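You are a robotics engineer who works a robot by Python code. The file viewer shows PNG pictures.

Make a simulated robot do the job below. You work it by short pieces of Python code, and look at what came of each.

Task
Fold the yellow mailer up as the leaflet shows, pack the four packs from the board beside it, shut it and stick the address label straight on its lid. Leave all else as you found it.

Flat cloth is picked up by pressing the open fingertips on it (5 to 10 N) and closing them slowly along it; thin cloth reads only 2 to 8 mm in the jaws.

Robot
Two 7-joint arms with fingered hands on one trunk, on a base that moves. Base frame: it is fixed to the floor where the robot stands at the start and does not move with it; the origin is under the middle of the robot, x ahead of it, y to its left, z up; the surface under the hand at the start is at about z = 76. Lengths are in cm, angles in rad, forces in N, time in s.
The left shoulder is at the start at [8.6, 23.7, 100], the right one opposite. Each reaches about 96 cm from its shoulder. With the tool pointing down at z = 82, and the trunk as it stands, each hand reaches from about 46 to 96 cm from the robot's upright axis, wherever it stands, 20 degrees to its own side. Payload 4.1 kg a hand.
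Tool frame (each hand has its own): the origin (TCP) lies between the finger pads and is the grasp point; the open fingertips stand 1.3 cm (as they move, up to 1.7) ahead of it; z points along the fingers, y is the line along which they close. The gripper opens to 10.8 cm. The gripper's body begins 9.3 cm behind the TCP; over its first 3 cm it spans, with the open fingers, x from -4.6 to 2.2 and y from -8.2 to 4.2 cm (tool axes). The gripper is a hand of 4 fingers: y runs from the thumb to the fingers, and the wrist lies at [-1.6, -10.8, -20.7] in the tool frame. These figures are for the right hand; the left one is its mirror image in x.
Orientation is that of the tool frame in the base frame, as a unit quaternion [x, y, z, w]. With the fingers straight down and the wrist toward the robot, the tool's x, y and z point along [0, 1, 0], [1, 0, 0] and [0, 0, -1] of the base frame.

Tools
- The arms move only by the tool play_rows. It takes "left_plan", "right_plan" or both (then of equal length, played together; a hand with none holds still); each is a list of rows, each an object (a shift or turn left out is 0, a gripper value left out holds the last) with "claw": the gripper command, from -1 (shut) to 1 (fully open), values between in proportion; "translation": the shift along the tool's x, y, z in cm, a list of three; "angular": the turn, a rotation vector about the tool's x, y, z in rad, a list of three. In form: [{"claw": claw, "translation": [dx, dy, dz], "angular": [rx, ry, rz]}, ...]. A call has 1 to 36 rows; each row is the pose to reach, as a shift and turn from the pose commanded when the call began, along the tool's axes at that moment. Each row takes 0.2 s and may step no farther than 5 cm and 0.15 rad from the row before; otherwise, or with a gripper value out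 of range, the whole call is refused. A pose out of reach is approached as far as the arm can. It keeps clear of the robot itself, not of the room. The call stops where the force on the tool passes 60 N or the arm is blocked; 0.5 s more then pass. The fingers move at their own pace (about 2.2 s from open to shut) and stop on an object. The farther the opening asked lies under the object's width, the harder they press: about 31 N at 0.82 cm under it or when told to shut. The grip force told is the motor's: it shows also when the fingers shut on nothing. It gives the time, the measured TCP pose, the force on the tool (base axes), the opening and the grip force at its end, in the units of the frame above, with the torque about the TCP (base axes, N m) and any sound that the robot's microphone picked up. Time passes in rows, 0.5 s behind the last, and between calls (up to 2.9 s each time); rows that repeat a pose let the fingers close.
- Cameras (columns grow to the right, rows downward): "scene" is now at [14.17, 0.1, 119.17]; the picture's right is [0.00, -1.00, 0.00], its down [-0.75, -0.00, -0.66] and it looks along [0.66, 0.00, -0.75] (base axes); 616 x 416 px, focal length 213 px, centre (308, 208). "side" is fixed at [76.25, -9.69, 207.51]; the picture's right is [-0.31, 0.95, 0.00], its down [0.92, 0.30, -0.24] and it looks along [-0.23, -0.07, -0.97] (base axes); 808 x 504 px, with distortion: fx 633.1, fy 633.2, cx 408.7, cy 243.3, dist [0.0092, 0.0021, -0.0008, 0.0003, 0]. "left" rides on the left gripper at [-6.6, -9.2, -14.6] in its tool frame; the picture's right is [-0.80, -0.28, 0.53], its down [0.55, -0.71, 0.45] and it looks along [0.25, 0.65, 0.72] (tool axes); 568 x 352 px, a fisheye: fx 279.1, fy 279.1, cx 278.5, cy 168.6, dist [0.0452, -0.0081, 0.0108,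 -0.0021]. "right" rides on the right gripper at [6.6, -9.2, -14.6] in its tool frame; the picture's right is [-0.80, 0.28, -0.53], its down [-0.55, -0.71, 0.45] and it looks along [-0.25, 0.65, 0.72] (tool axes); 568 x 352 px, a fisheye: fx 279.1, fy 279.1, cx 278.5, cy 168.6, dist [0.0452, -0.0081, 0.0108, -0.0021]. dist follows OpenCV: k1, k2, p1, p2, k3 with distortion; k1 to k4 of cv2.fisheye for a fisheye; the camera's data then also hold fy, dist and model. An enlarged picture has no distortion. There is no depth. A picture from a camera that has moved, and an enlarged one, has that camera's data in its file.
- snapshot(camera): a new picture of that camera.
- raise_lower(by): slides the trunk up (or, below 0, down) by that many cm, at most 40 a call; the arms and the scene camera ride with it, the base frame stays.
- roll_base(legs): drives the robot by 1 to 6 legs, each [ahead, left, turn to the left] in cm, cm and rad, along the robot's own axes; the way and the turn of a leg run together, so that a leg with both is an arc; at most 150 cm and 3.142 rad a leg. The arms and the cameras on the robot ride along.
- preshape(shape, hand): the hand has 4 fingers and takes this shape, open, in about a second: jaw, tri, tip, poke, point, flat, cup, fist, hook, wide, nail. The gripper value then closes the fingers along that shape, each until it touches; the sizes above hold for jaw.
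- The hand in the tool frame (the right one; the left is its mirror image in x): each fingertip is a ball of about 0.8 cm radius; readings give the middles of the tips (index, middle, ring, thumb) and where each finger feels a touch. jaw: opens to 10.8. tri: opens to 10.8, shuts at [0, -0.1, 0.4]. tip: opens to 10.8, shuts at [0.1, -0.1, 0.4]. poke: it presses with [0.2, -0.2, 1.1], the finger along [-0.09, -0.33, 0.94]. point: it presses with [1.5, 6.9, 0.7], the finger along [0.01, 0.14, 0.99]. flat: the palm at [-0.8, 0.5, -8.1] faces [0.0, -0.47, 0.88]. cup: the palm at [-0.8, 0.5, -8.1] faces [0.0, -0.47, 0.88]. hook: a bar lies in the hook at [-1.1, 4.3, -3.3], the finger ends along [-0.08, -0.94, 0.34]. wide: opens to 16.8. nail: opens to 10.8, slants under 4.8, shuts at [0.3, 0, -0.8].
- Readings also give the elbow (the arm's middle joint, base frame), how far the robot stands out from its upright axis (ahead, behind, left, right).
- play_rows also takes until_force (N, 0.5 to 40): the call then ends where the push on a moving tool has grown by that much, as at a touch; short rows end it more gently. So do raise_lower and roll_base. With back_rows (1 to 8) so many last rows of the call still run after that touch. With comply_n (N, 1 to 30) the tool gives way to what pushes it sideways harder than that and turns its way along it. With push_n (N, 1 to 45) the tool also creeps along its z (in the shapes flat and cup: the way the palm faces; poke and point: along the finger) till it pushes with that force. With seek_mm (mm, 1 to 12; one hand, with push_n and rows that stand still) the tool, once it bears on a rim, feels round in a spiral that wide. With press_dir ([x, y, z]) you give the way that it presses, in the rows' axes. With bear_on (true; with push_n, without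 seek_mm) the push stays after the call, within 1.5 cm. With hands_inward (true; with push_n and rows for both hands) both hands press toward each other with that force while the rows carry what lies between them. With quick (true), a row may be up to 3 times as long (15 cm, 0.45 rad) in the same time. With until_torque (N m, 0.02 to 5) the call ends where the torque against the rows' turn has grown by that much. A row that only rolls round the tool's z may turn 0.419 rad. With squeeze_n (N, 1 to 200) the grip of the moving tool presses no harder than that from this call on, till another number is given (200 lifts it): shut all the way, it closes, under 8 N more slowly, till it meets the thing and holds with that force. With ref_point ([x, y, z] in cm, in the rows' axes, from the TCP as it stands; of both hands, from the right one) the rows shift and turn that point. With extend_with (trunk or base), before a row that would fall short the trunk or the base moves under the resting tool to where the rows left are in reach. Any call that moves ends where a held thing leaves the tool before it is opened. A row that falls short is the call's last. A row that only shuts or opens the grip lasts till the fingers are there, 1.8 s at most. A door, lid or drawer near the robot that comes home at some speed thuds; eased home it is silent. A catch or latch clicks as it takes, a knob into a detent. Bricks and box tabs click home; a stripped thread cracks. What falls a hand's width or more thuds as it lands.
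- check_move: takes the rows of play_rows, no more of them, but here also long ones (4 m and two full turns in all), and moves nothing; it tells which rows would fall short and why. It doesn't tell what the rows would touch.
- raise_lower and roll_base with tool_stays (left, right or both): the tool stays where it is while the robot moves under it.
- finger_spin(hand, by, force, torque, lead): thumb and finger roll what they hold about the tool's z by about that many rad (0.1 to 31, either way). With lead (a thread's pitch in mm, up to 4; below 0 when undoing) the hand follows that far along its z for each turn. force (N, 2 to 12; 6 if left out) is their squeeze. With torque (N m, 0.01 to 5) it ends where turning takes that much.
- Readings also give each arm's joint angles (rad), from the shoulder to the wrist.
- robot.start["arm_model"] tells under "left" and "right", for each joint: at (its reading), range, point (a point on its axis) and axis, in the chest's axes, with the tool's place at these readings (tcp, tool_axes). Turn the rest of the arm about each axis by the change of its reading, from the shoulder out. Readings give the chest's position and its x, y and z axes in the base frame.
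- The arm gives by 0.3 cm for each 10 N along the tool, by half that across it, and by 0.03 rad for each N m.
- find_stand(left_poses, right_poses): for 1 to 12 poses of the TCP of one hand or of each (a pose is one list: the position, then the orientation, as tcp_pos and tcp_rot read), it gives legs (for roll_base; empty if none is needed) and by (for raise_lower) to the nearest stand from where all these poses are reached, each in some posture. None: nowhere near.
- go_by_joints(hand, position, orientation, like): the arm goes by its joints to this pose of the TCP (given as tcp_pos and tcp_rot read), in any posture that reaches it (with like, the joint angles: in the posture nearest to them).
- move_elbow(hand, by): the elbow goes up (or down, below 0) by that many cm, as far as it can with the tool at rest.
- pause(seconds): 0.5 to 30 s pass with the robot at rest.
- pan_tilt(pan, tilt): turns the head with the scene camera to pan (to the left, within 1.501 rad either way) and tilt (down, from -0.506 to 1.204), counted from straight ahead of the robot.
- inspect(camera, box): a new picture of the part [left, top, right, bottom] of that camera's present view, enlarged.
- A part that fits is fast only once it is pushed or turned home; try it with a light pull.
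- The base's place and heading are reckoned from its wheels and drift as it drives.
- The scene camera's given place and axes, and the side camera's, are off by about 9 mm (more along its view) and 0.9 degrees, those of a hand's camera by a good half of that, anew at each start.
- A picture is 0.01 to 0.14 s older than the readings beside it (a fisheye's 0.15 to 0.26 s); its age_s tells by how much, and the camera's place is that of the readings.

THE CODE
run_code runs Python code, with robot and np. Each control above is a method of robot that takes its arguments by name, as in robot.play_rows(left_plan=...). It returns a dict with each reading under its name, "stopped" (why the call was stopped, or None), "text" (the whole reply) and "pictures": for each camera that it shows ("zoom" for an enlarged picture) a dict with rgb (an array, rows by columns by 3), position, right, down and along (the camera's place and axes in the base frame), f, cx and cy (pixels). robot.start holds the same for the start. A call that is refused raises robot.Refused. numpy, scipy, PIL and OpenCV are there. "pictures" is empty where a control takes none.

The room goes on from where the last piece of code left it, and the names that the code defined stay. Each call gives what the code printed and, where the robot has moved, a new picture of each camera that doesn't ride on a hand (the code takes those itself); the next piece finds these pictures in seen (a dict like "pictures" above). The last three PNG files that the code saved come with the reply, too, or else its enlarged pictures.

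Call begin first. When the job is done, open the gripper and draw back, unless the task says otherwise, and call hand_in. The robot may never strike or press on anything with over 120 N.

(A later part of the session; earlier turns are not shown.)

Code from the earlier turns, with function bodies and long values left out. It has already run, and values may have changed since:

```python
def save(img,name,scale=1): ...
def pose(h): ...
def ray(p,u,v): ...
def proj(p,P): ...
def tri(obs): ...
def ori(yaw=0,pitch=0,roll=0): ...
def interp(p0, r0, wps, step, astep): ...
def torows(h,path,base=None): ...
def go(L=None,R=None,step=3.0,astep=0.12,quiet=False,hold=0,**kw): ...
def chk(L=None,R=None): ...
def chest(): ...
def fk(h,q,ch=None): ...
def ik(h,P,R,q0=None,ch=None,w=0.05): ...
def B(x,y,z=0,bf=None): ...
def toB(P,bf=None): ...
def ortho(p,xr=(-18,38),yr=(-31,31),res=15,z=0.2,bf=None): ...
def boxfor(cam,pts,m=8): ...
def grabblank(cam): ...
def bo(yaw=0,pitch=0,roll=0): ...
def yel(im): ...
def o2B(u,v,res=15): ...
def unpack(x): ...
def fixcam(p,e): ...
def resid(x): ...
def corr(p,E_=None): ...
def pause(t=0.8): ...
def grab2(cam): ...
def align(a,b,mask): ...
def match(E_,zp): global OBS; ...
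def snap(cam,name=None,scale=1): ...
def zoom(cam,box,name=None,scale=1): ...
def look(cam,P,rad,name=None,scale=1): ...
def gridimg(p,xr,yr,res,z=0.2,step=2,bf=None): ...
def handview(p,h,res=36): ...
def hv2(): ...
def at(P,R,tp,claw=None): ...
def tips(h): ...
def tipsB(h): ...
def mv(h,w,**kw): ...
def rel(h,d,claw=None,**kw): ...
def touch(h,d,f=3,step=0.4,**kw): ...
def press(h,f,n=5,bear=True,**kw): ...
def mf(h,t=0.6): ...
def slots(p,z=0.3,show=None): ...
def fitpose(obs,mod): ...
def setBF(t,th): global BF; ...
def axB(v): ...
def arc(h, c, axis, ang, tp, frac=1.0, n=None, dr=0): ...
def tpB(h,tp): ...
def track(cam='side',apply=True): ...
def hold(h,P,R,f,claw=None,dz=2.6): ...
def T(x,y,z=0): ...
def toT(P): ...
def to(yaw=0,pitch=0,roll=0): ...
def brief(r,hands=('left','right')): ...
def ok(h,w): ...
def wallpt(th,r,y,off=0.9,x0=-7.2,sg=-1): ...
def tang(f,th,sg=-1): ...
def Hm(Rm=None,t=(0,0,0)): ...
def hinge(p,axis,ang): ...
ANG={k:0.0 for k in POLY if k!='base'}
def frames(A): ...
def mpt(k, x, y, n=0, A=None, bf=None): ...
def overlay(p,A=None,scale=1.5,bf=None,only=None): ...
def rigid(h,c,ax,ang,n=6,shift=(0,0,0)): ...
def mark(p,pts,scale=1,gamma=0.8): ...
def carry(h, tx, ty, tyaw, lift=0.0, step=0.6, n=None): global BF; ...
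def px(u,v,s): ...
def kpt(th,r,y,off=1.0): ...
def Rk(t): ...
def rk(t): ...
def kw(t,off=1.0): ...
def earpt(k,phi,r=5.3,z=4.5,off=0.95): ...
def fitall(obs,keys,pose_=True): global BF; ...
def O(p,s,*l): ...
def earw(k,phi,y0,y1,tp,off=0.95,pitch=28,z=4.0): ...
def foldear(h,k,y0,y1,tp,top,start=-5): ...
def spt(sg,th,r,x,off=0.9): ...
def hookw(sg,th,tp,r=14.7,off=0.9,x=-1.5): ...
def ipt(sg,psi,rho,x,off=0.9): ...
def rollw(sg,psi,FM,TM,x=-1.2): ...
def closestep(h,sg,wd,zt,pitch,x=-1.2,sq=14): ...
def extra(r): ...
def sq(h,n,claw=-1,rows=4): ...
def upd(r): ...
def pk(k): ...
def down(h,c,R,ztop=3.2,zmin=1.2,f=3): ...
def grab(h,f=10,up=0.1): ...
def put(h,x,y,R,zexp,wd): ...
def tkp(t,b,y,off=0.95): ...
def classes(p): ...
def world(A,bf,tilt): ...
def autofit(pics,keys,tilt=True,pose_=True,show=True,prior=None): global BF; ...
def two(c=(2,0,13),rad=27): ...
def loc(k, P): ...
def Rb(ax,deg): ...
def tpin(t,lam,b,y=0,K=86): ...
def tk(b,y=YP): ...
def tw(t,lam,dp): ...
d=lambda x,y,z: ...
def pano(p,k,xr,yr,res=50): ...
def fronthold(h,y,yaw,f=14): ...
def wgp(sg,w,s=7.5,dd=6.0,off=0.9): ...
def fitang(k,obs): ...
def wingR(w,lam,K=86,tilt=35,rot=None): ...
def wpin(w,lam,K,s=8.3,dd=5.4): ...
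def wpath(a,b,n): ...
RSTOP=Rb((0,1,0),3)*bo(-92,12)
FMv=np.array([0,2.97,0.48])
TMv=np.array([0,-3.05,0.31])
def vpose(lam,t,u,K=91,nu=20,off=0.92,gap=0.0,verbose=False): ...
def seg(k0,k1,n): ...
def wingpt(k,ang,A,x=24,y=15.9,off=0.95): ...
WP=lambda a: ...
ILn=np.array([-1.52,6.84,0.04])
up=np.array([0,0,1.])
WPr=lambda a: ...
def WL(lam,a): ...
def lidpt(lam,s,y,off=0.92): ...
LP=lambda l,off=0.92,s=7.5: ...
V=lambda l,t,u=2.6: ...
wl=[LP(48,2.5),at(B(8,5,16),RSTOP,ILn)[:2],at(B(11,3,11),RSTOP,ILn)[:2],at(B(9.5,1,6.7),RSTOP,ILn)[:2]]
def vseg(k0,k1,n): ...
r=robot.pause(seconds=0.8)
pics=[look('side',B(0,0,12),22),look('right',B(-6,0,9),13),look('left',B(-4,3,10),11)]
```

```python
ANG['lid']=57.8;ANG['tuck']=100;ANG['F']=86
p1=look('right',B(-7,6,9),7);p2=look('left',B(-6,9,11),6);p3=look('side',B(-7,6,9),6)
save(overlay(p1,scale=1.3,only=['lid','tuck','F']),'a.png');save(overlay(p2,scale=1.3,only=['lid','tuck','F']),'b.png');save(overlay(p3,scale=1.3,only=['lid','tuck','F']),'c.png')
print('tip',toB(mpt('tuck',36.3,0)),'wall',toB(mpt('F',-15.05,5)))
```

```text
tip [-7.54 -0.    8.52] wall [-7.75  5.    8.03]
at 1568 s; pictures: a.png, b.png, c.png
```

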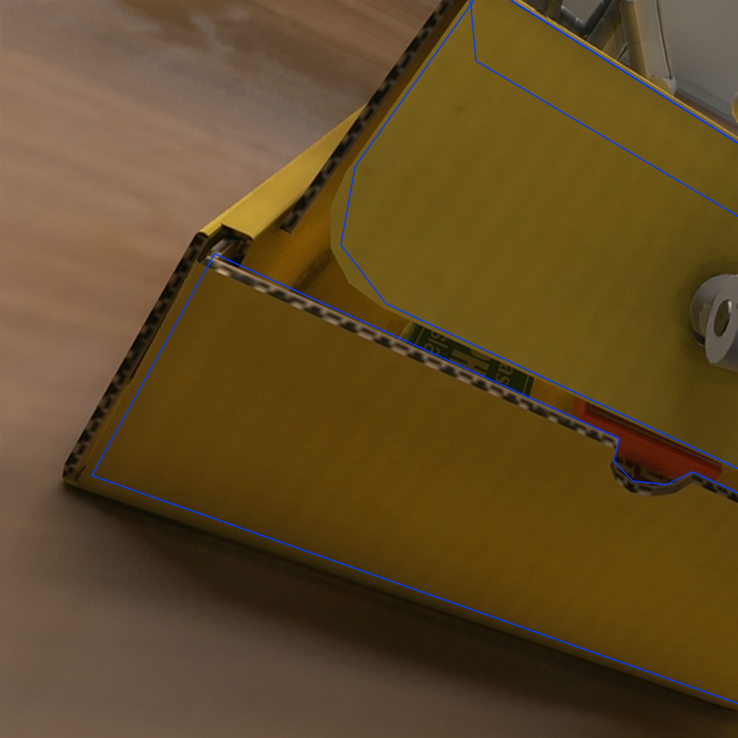

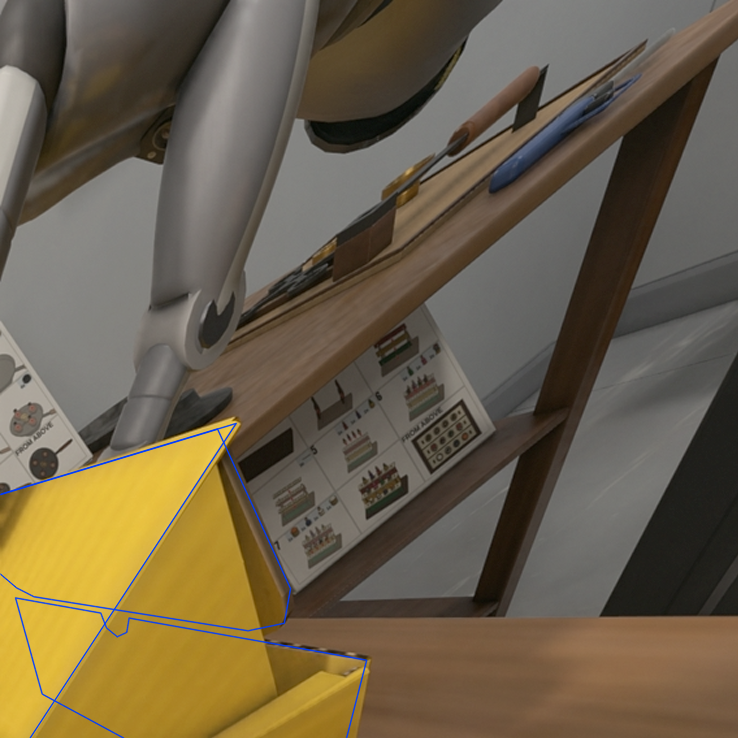

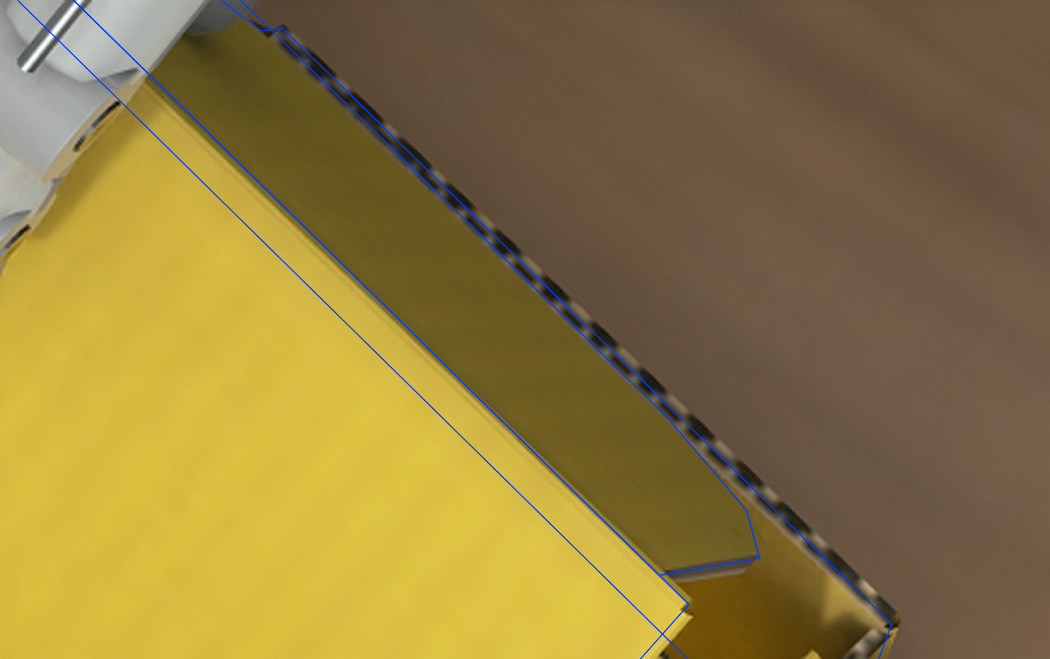

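```python
P,R=pose('right')
w=[(P+d(0.35,0,0.0),R),(P+d(0.35,0,-0.4),R),(P+d(0.25,0,-0.9),R),(P+d(0.1,0,-1.6),R)]
print(ok('right',w))
r=mv('right',w,step=0.2,until_force=6,hold=2)
r=robot.pause(seconds=0.8); upd(r); print(r['right_mean force'],r['left_mean force'],r.get('right_touch'),r['right_joint angles'])
ANG['lid']=64.5;ANG['tuck']=102
p1=look('right',B(-7,3,9),10);p2=look('left',B(-4,8,10),8);p3=look('side',B(-4,0,9),14)
save(overlay(p1,scale=1.3,only=['lid','tuck','F']),'a.png');save(overlay(p2,scale=1.3,only=['lid','tuck','F']),'b.png');save(overlay(p3,scale=1.3,only=['lid','tuck','F']),'c.png')
```

```text
True
t=1571.0 stopped=None
 right B[-4.42  1.02 12.44] F [-3.3  1.9  1.9] w 4.47 g 0.2 el [ 26. -45. 112.] touch [None, None, None, [-0.2, -2.5, 0.73]]
[-3.25, 1.17, 1.93] [2.89, -1.32, 0.04] [None, None, None, [-0.26, -2.56, 0.74]] [1.056, 0.401, -2.07, 1.939, -0.274, -1.929, 2.286]
at 1572 s; pictures: scene, side, a.png, b.png, c.png
```

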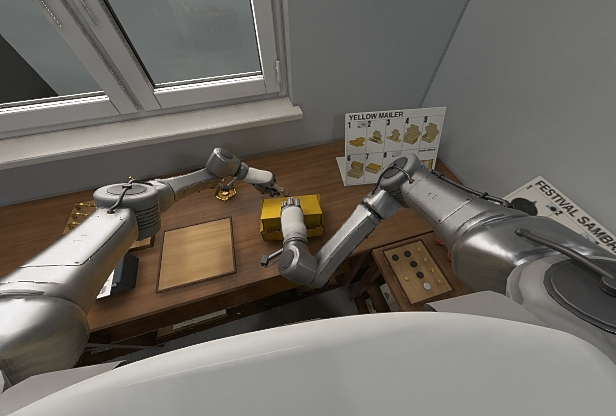

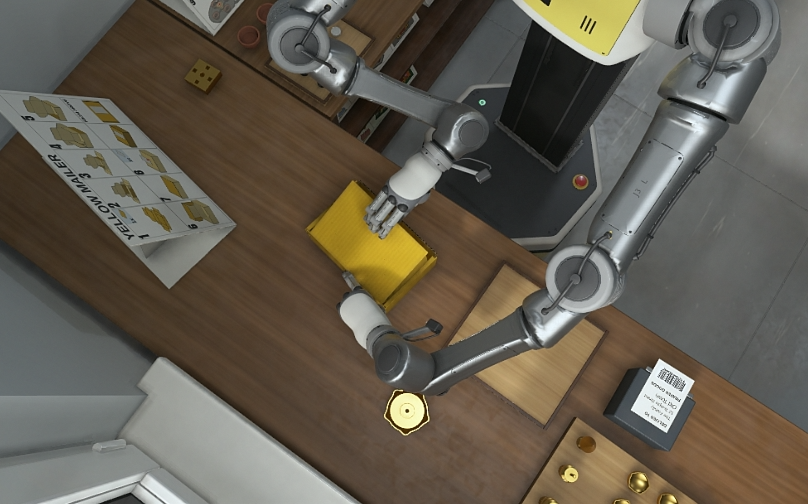

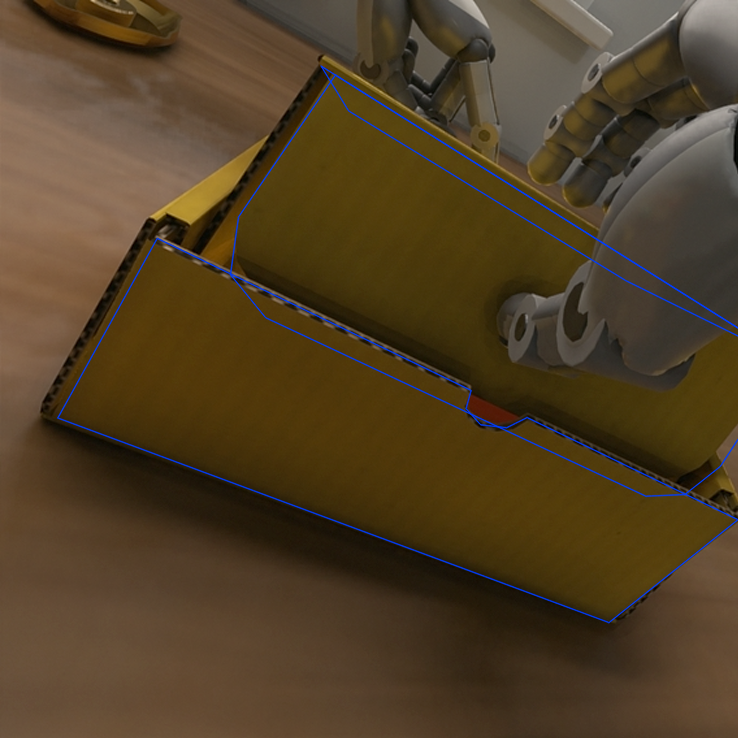

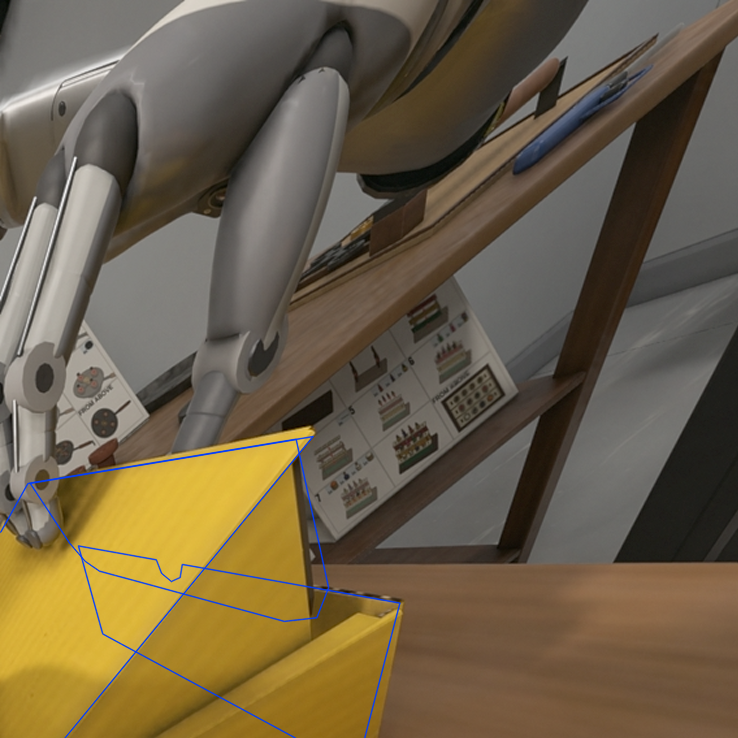

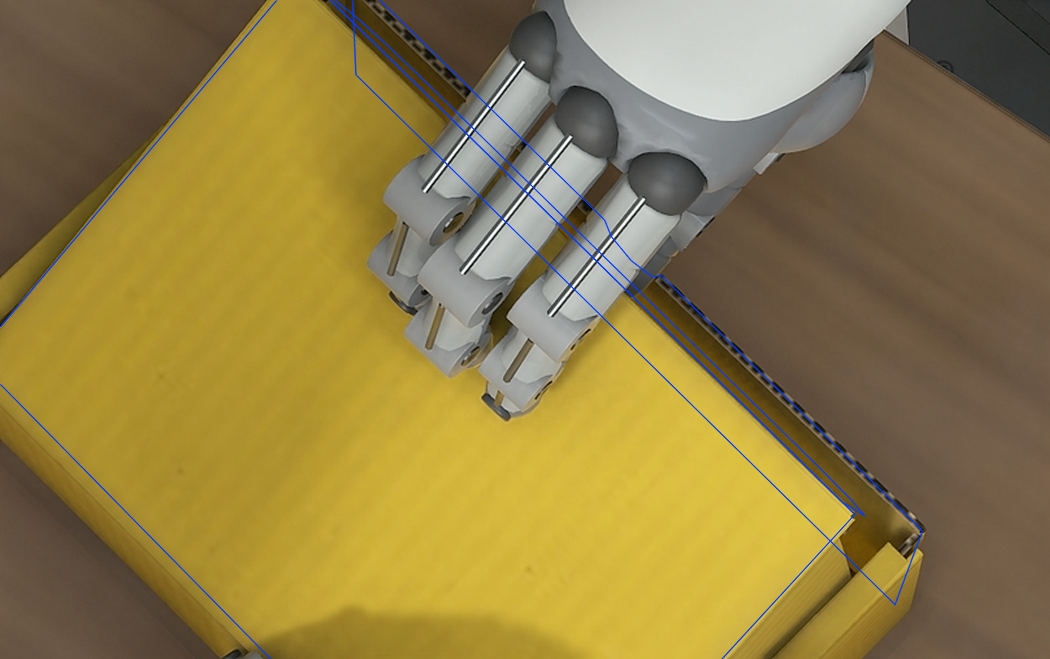

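```python
P,R=pose('right')
th=P+R.apply(TMv); print(toB(th), toB(P+R.apply(FMv)))
LF=lambda l,p,s=11.0,off=0.75,y=0.9: at(lidpt(l,s,y,off),bo(0,p),FMv)[:2]
w=[at(th+d(-0.3,0,-0.6),bo(0,31),TMv)[:2],LF(68.5,27,s=10.2),LF(70,20,s=10.6),LF(72,14,s=11)]
for x in w: print(toB(x[0]+x[1].apply(TMv)).round(2),toB(x[0]+x[1].apply(FMv)).round(2))
print(ok('right',w))
r=mv('right',w,step=0.3,until_force=8,hold=2)
r=robot.pause(seconds=0.8); upd(r); print(r['right_mean force'],r['left_mean force'],r.get('right_touch'),r['right_joint angles'])
ANG['lid']=71;ANG['tuck']=97
p1=look('right',B(-5,3,9),12);p2=look('left',B(-3,8,9),9);p3=look('side',B(-2,0,9),15)
save(overlay(p1,scale=1.3,only=['lid','tuck','F']),'a.png');save(overlay(p2,scale=1.3,only=['lid','tuck','F']),'b.png');save(overlay(p3,scale=1.3,only=['lid','tuck','F']),'c.png')
```

```text
[-6.7   1.02 10.37] [-1.76  1.03 13.83]
[-7.    1.02  9.77] [-1.75  1.02 12.73]
[-7.6  0.9  9.9] [-2.16  0.9  12.48]
[-8.37  0.9  10.48] [-2.65  0.9  12.38]
[-9.06  0.9  10.87] [-3.18  0.9  12.16]
True
t=1574.7 stopped=None
 right B[-6.02  0.9  11.9 ] F [0.9 0.4 1.8] w 4.43 g 0.1 el [ 25. -48. 115.] touch [None, [-1.36, 2.82, 1.29], None, None]
[1.23, -0.72, 2.02] [-0.08, 0.28, 0.06] [None, [-1.39, 2.66, 1.25], None, None] [1.091, 0.511, -1.899, 2.11, 0.066, -1.719, 2.199]
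at 1576 s; pictures: scene, side, a.png, b.png, c.png
```

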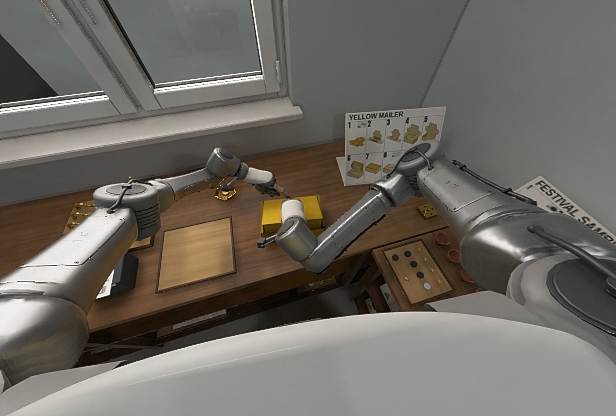

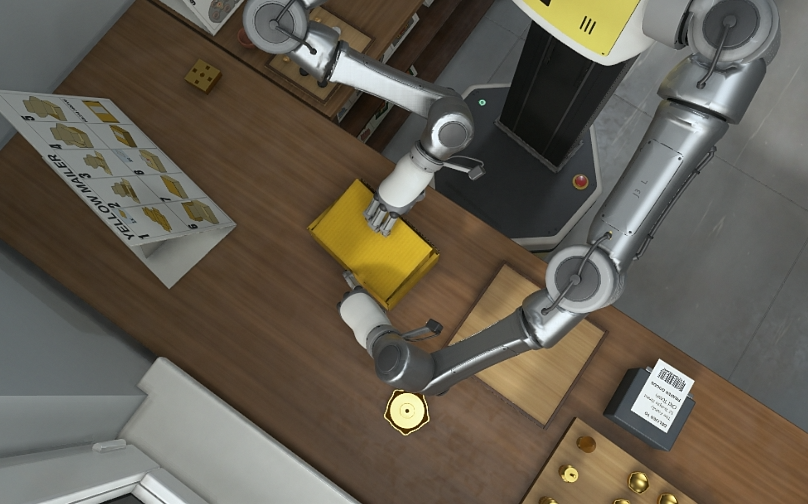

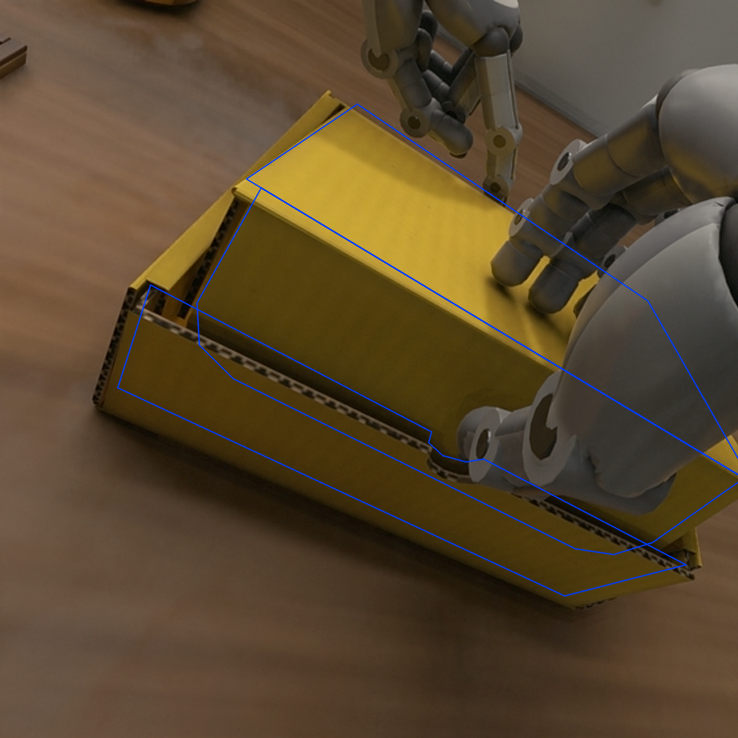

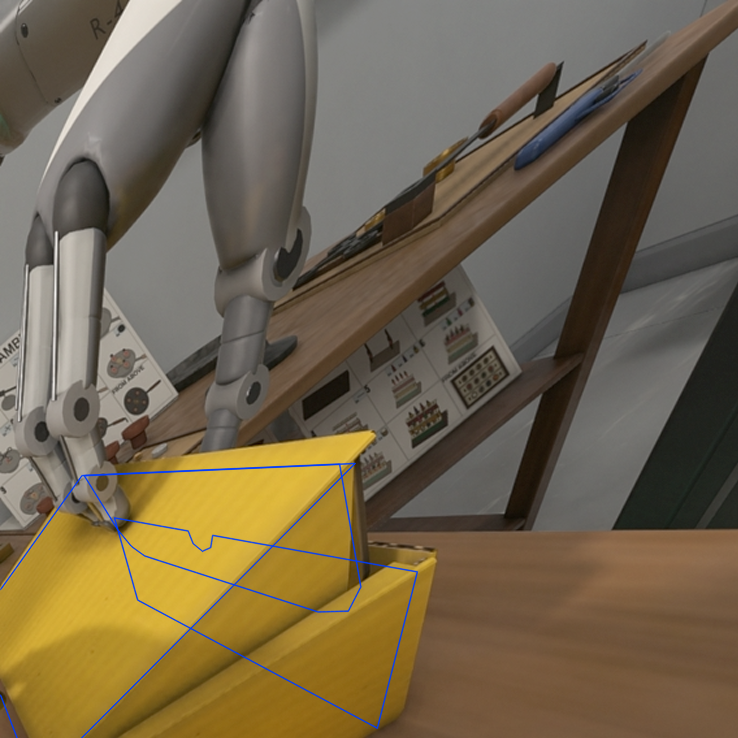

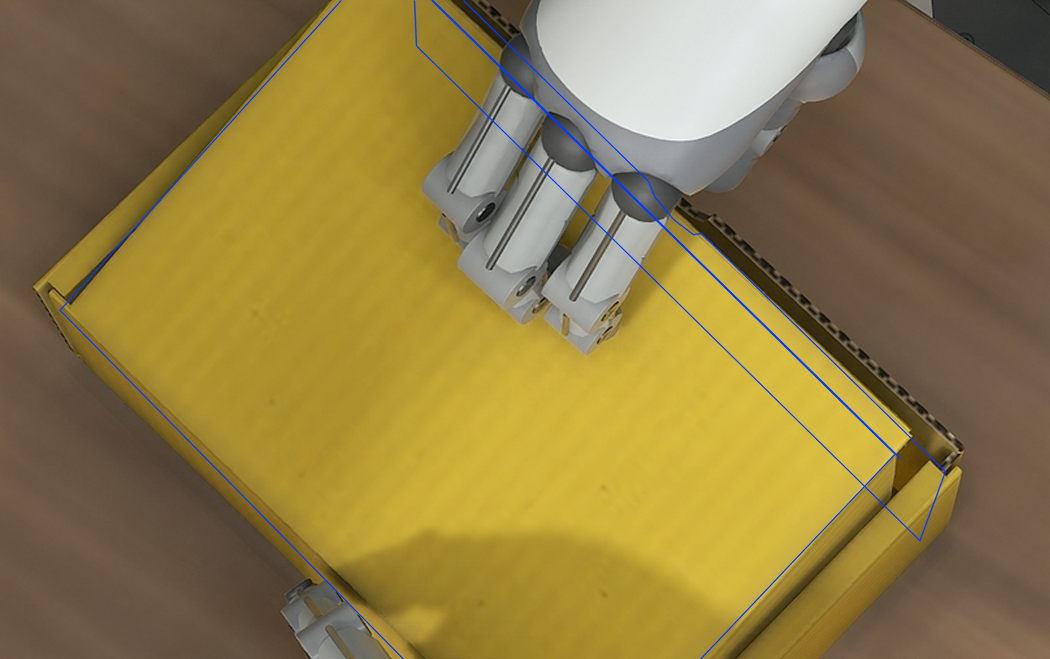

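```python
ANG['lid']=69;ANG['tuck']=98
pics=[look('side',B(0,0,9),22),look('right',B(-3,0,8),16)]
res=autofit(pics,['lid','F'],tilt=False,show=False)
P,R=pose('right'); fc=toB(P+R.apply(FMv)); print(fc)
s0=np.sqrt((fc[0]-7.06)**2+(fc[2]-8.05)**2-0.75**2); print(s0)
w=[LF(l,14-(l-72)*0.3,s=s0) for l in (74,77,80,83,86,88)]
print(ok('right',w))
r=mv('right',w,step=0.3,until_force=8,hold=2)
r=robot.pause(seconds=0.8); upd(r); print(r['right_mean force'],r['left_mean force'],r.get('right_touch'),r['right_joint angles'])
ANG['lid']=86;ANG['tuck']=90
p1=look('right',B(-3,2,8),14,'a.png');p2=look('left',B(-1,8,8),9,'b.png');p3=look('side',B(-2,0,9),15,'c.png')
```

```text
{'lid': 69.6, 'F': 85.6} tilt 0 T [-2.68  7.75] -9.29
[-2.55  1.01 12.1 ]
10.397426827182716
True
t=1578.5 stopped=None
 right B[-6.28  0.92  9.28] F [-0.1 -1.  -0.1] w 4.46 g 0.2 el [ 25. -48. 114.] touch [None, [-1.37, 2.81, 1.26], None, None]
[0.16, 0.09, 0.33] [-0.24, 0.03, -0.01] None [1.073, 0.518, -1.904, 2.079, 0.105, -1.628, 2.178]
at 1579 s; pictures: scene, side, a.png, b.png, c.png
```

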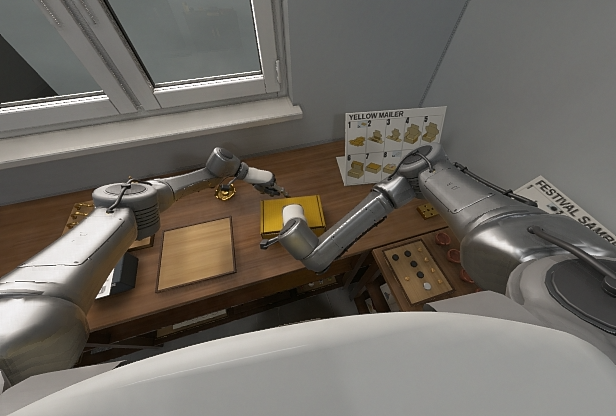

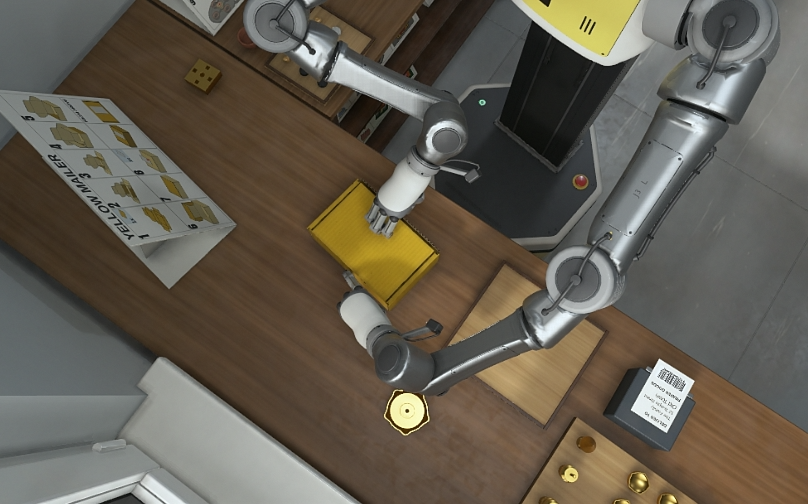

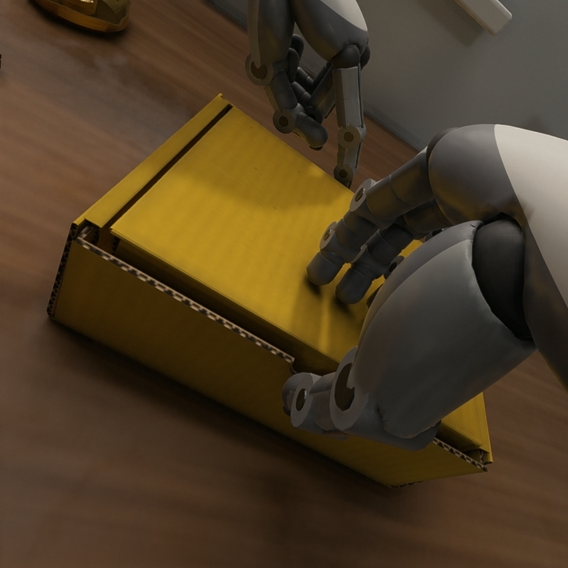

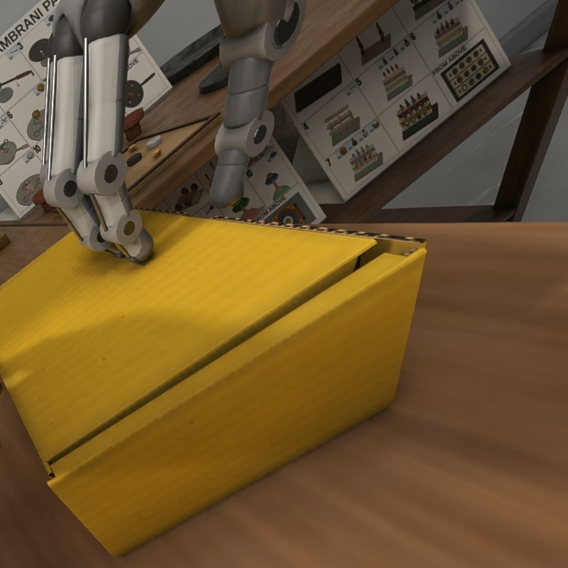

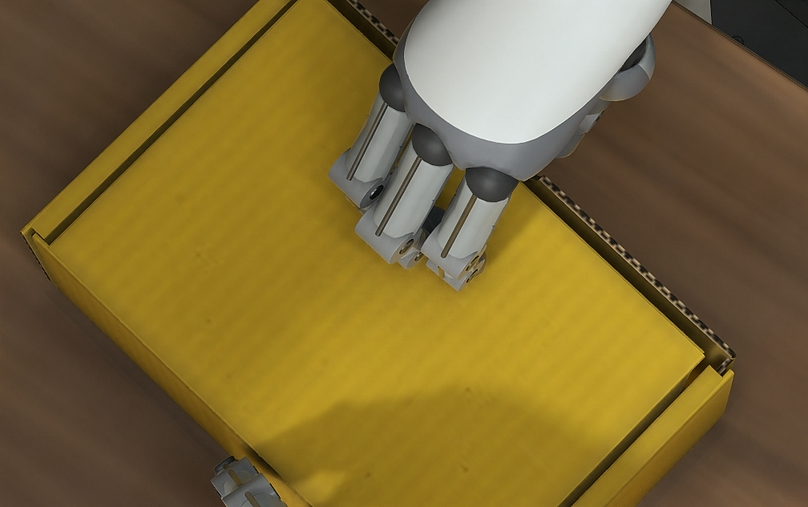

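```python
r=touch('right',-up*1.3,f=4,step=0.1)
print(tipsB('right'))
r=robot.pause(seconds=3); upd(r); print(r['right_mean force'],r.get('right_touch'))
look('left',B(-1,8,8),9,'a.png')
P,R=pose('right')
r=mv('right',[(P+up*1.0,R)],step=0.3)
r=mv('right',[(P+up*5,R)],step=1.5)
r=robot.pause(seconds=3); upd(r)
look('left',B(-1,8,8),9,'b.png');look('right',B(-2,2,8),14,'c.png')
```

```text
>> ["stopped in row 10 (right hand): the force on the tool changed by as much as was asked; the commanded pose now lies on the row's line, as far along as the tool got"]
t=1581.8 stopped=stopped in row 10 (right hand): the force on the tool changed by as much as was asked; the commanded pose now 
 right B[-6.27  0.92  8.66] F [0.5 0.1 1. ] w 4.39 g 0.0 el [ 25. -48. 114.] touch [None, [-1.23, 2.81, 1.25], None, None]
[[-3.25  1.75  8.76]
 [-3.16 -0.06  8.82]
 [-3.28 -1.75  9.14]
 [-9.09  0.58  7.88]]
[-0.01, -0.11, 1.0] [None, [-1.2, 2.8, 1.25], None, None]
t=1586.1 stopped=None
 right B[-6.3   0.97  9.44] F [0.2 0.1 0.3] w 4.44 g 0.0 el [ 25. -48. 115.]
t=1587.1 stopped=None
 right B[-6.39  0.77 13.68] F [-0.1  0.9  0.2] w 4.44 g 0.0 el [ 25. -49. 117.]
at 1590 s; pictures: scene, side, a.png, b.png, c.png
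```

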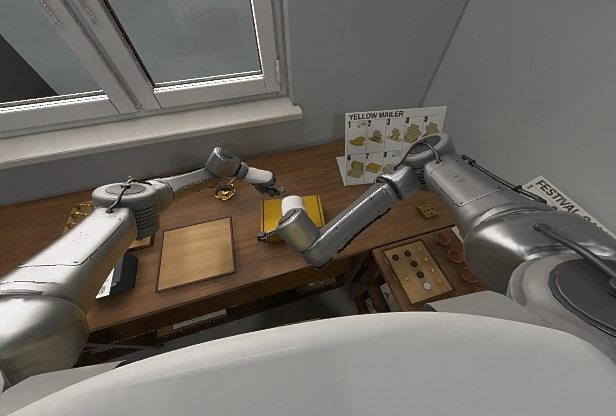

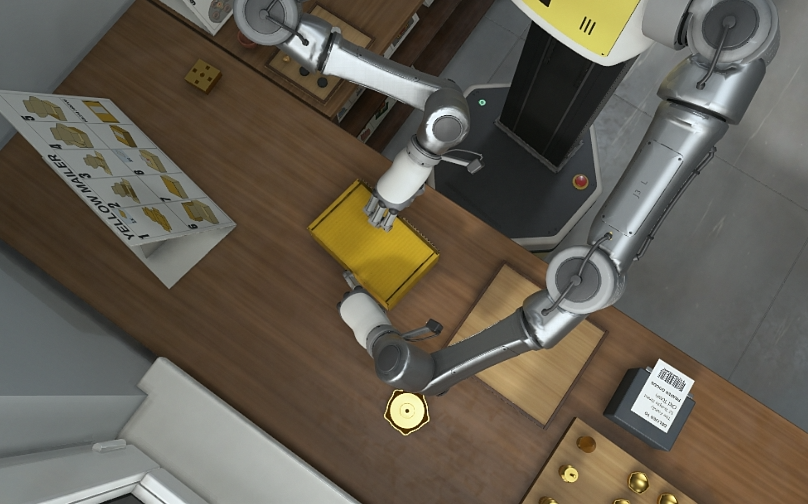

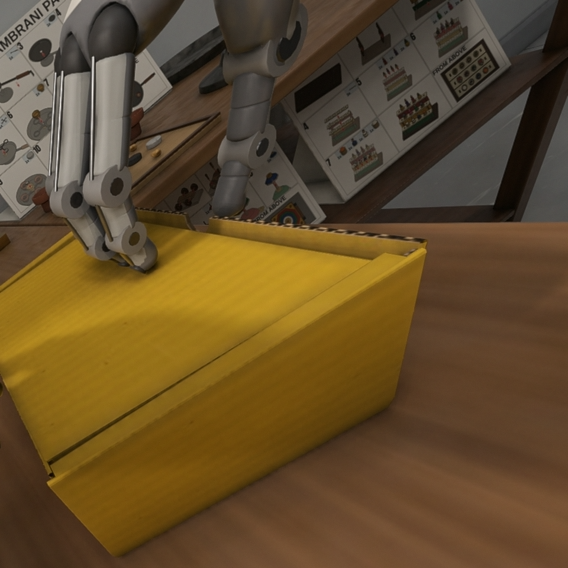

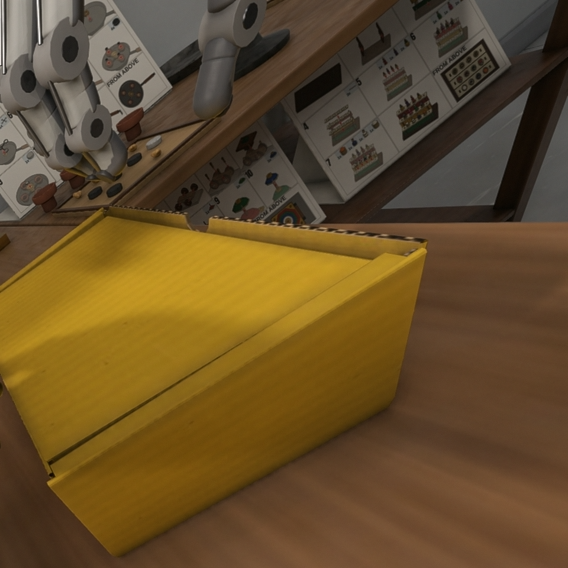

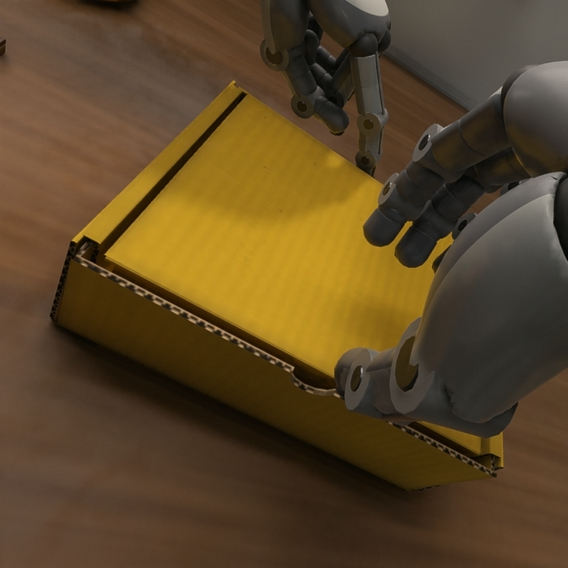

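```python
P,R=pose('left'); PR,RR=pose('right')
wl=[(P+d(3,0,3),R),(P+d(4,8,14),R),(B(0,28,22),bo(-60,20))]
wr=[(PR+d(0,0,8),RR),(B(-8,-12,28),bo(50,10)),(B(-8,-22,27),bo(70,15))]
print(ok('left',wl),ok('right',wr))
r=go(L=wl,R=wr,step=3)
pause(0.6)
p=robot.inspect(camera='scene',box=[365,150,440,195]); save(p['pictures']['zoom']['rgb'],'a.png',1.5)
look('scene',B(0,0,8),16,'b.png'); look('side',B(0,0,8),16,'c.png')
```

```text
True True
t=1594.4 stopped=None
 left B[ 0.16 27.96 21.77] F [-0.2 -0.4 -0.4] w 0.01 g 0.1 el [ 45.  44. 125.]
 right B[ -7.94 -22.05  26.86] F [0.3 0.  0.2] w 4.44 g 0.0 el [ -5. -63. 138.]
at 1595 s; pictures: scene, side, a.png, b.png, c.png
```

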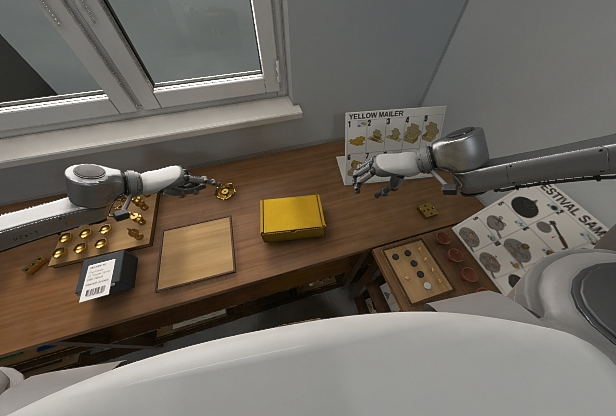

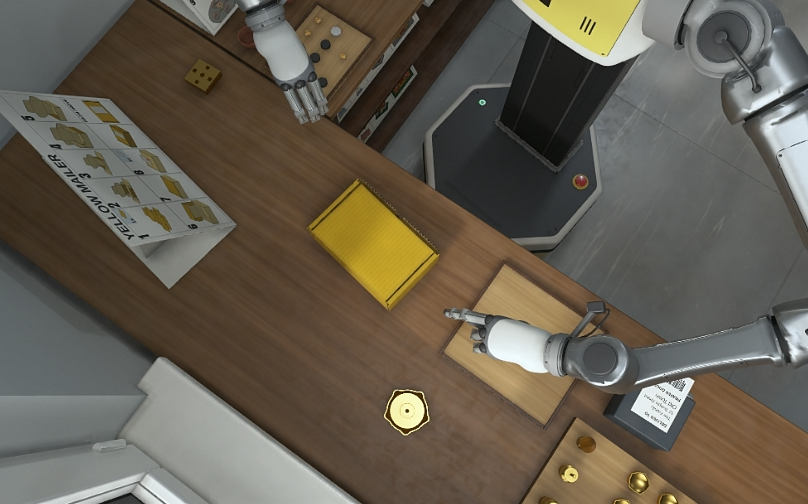

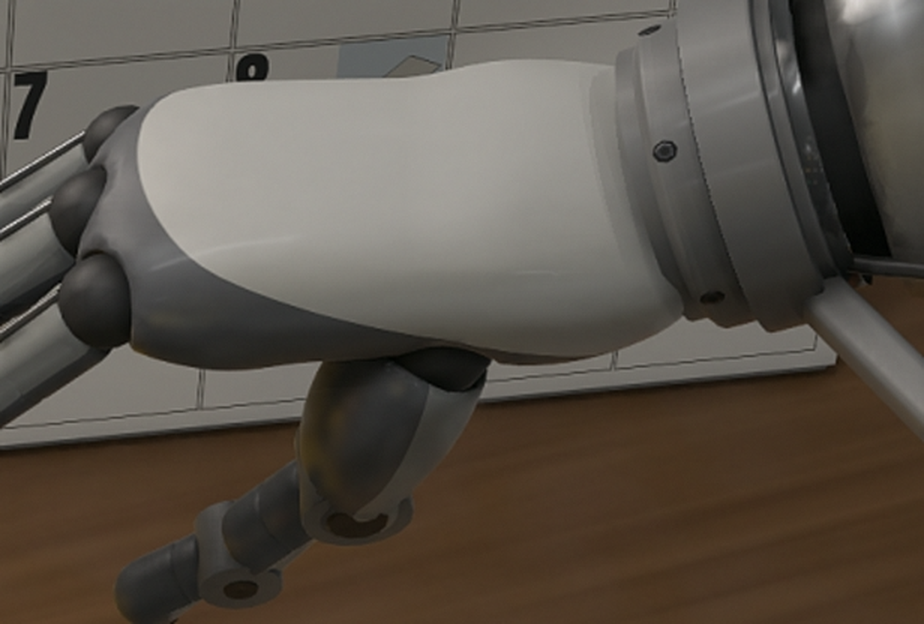

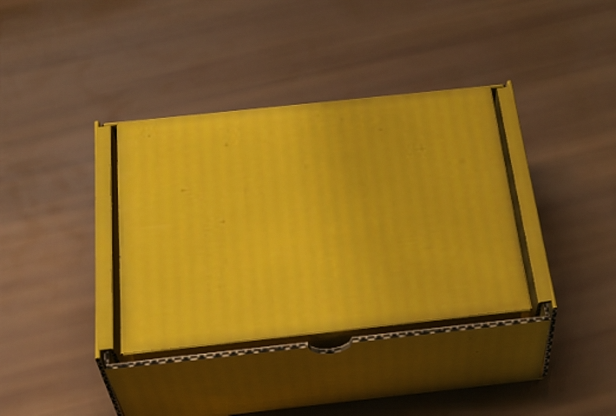

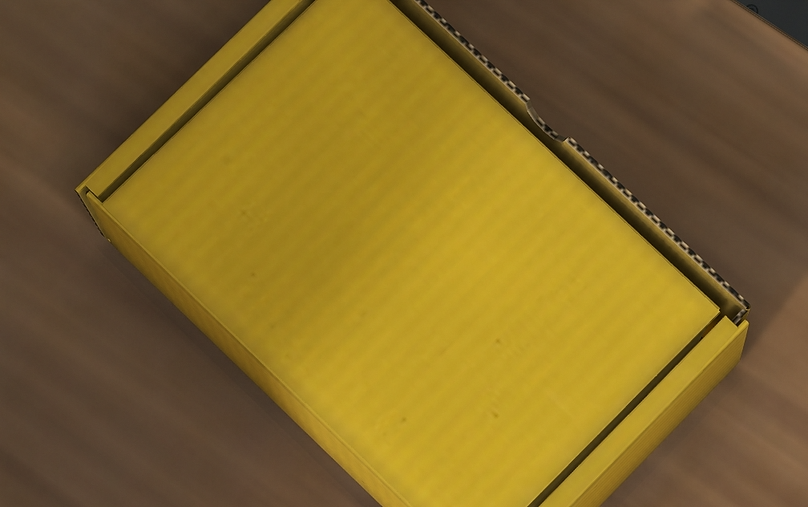

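```python
w=[(T(-10,-26,22),to(15,15))]
print(ok('right',w))
r=mv('right',w)
pause(0.7)
p=look('right',T(9,-42,8),16,'a.png',1.6)
```

```text
True
t=1596.9 stopped=None
 right B[ -1.69 -34.6   22.21] F [ 0.5  1.3 -0.9] w 4.44 g 0.1 el [-13. -62. 129.]
at 1598 s; pictures: scene, side, a.png
```

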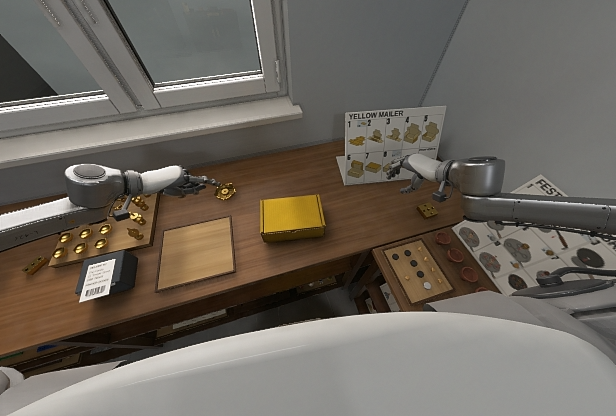

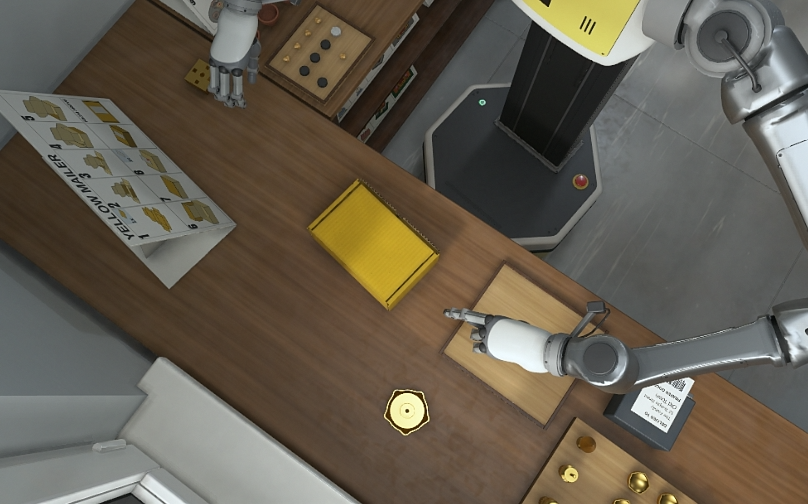

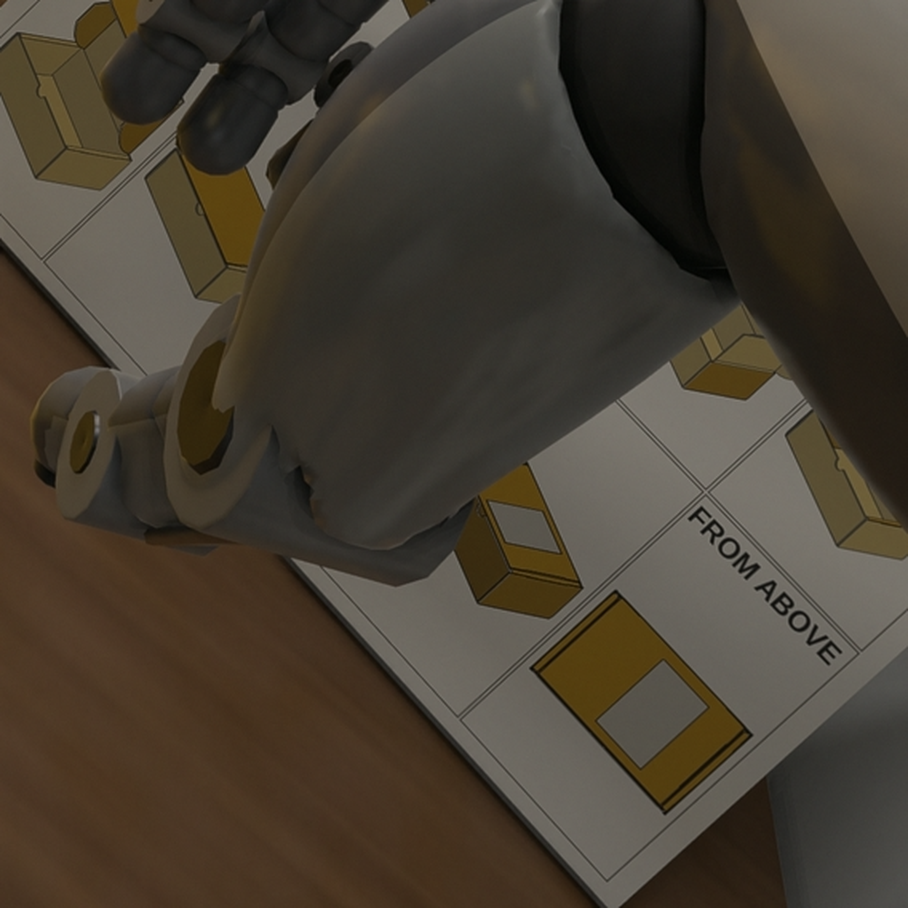

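```python
import cv2
src=np.float32([[530,668],[617,591],[753,735],[666,814]]); dst=np.float32([[-7.35,11.5],[7.35,11.5],[7.35,-11.5],[-7.35,-11.5]])
H=cv2.getPerspectiveTransform(src,dst)
print(cv2.perspectiveTransform(np.float32([[[596,720],[663,659],[710,707],[643,768]]]),H).round(2))
w=[(T(-8,-14,24),to(40,15))]
print(ok('right',w)); r=mv('right',w)
r=robot.preshape(shape='jaw',hand='left'); upd(r)
wl=[(T(-14,52,22),to(-30,15)),(T(-24,66,18),to(0,30))]
print(ok('left',wl))
look('scene',T(-10,71,7),12,'b.png',1.5)
```

```text
[[[-5.74  1.89]
  [ 5.67  1.99]
  [ 5.83 -5.79]
  [-5.54 -5.84]]]
True
t=1599.0 stopped=None
 right B[ -1.64 -22.36  23.92] F [-0.2  0.5  0.1] w 4.44 g 0.1 el [ -5. -64. 130.]
True
at 1600 s; pictures: scene, side, b.png
```

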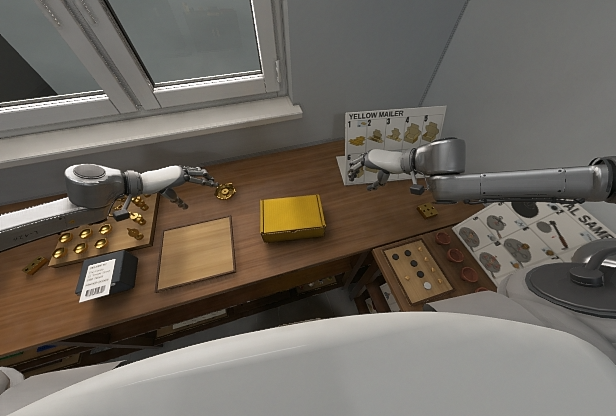

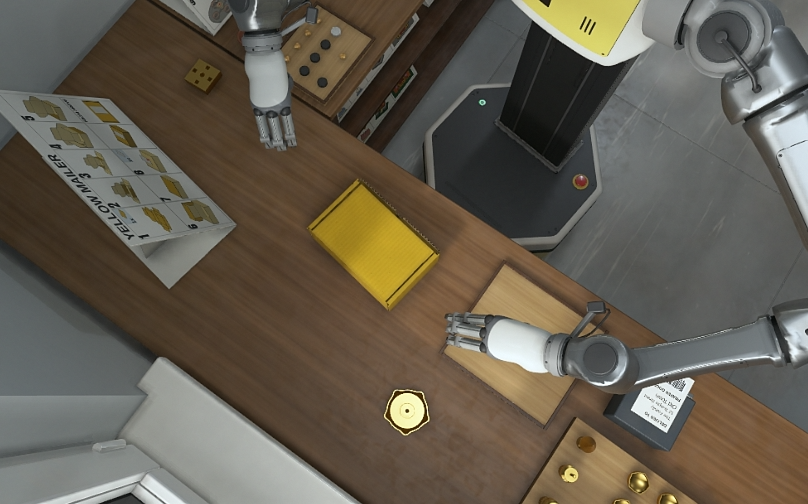

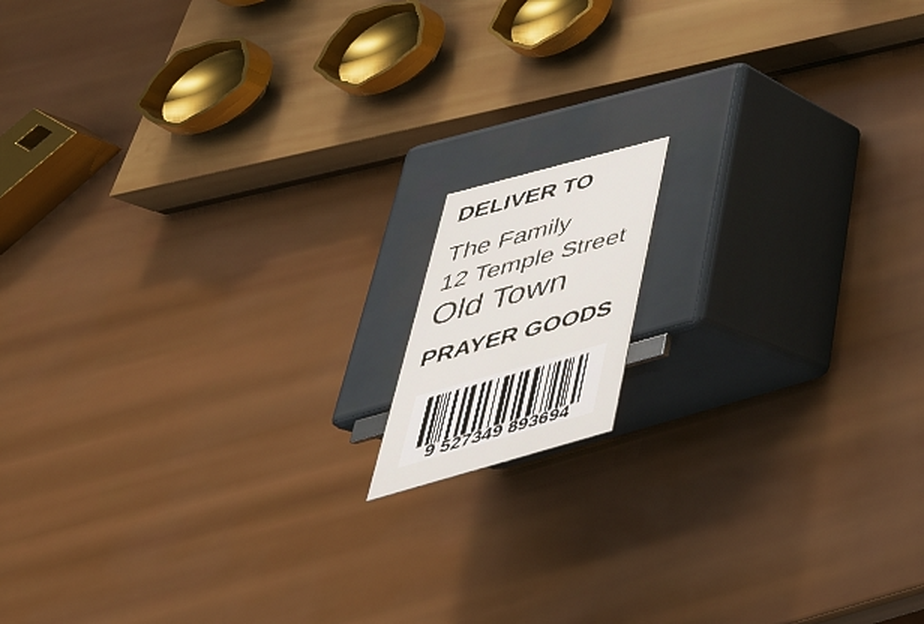

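```python
from scipy.spatial.transform import Rotation as Rot
def flip(R): return R*Rot.from_euler('z',180,degrees=True)
def pl(P,R): return [float(x) for x in P]+[float(x) for x in R.as_quat()]
for name,f in [('A',lambda R:R),('B',flip)]:
    for yaw in (20,0,-20,-40):
        pick=(T(-14.6,70.8,7.6),f(to(yaw,90)))
        Rp=Rot.from_rotvec(np.radians(22)*(d(0,1,0)))*f(bo(yaw-1.5,90))
        place=(B(-4,-1.9,12),Rp)
        try:
            r=robot.find_stand(left_poses=[pl(*pick),pl(*place)])
            print(name,yaw,{k:r[k] for k in r if k in('legs','by')}, r['text'][:150])
        except Exception as e: print(name,yaw,e)
wl=[(T(-14,52,22),to(-30,15)),(T(-22,64,18),to(0,30))]
r=mv('left',wl); pause(0.7)
look('left',T(-10,71,7),10,'a.png',1.5)
```

```text
A 20 {'legs': [], 'by': -10.0} legs: []
by: -10.0
A 0 {'legs': [], 'by': -10.0} legs: []
by: -10.0
A -20 {'legs': [], 'by': -20.0} legs: []
by: -20.0
A -40 {'legs': [], 'by': -30.0} legs: []
by: -30.0
B 20 {'legs': [], 'by': 0.0} legs: []
by: 0.0
B 0 {'legs': [], 'by': 0.0} legs: []
by: 0.0
B -20 {'legs': [], 'by': 0.0} legs: []
by: 0.0
B -40 {'legs': [], 'by': 0.0} legs: []
by: 0.0
t=1603.0 stopped=None
 left B[-28.09  52.52  17.89] F [ 0.   0.2 -0.4] w 10.73 g 0.0 el [ -2.  51. 115.]
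at 1604 s; pictures: scene, side, a.png
```

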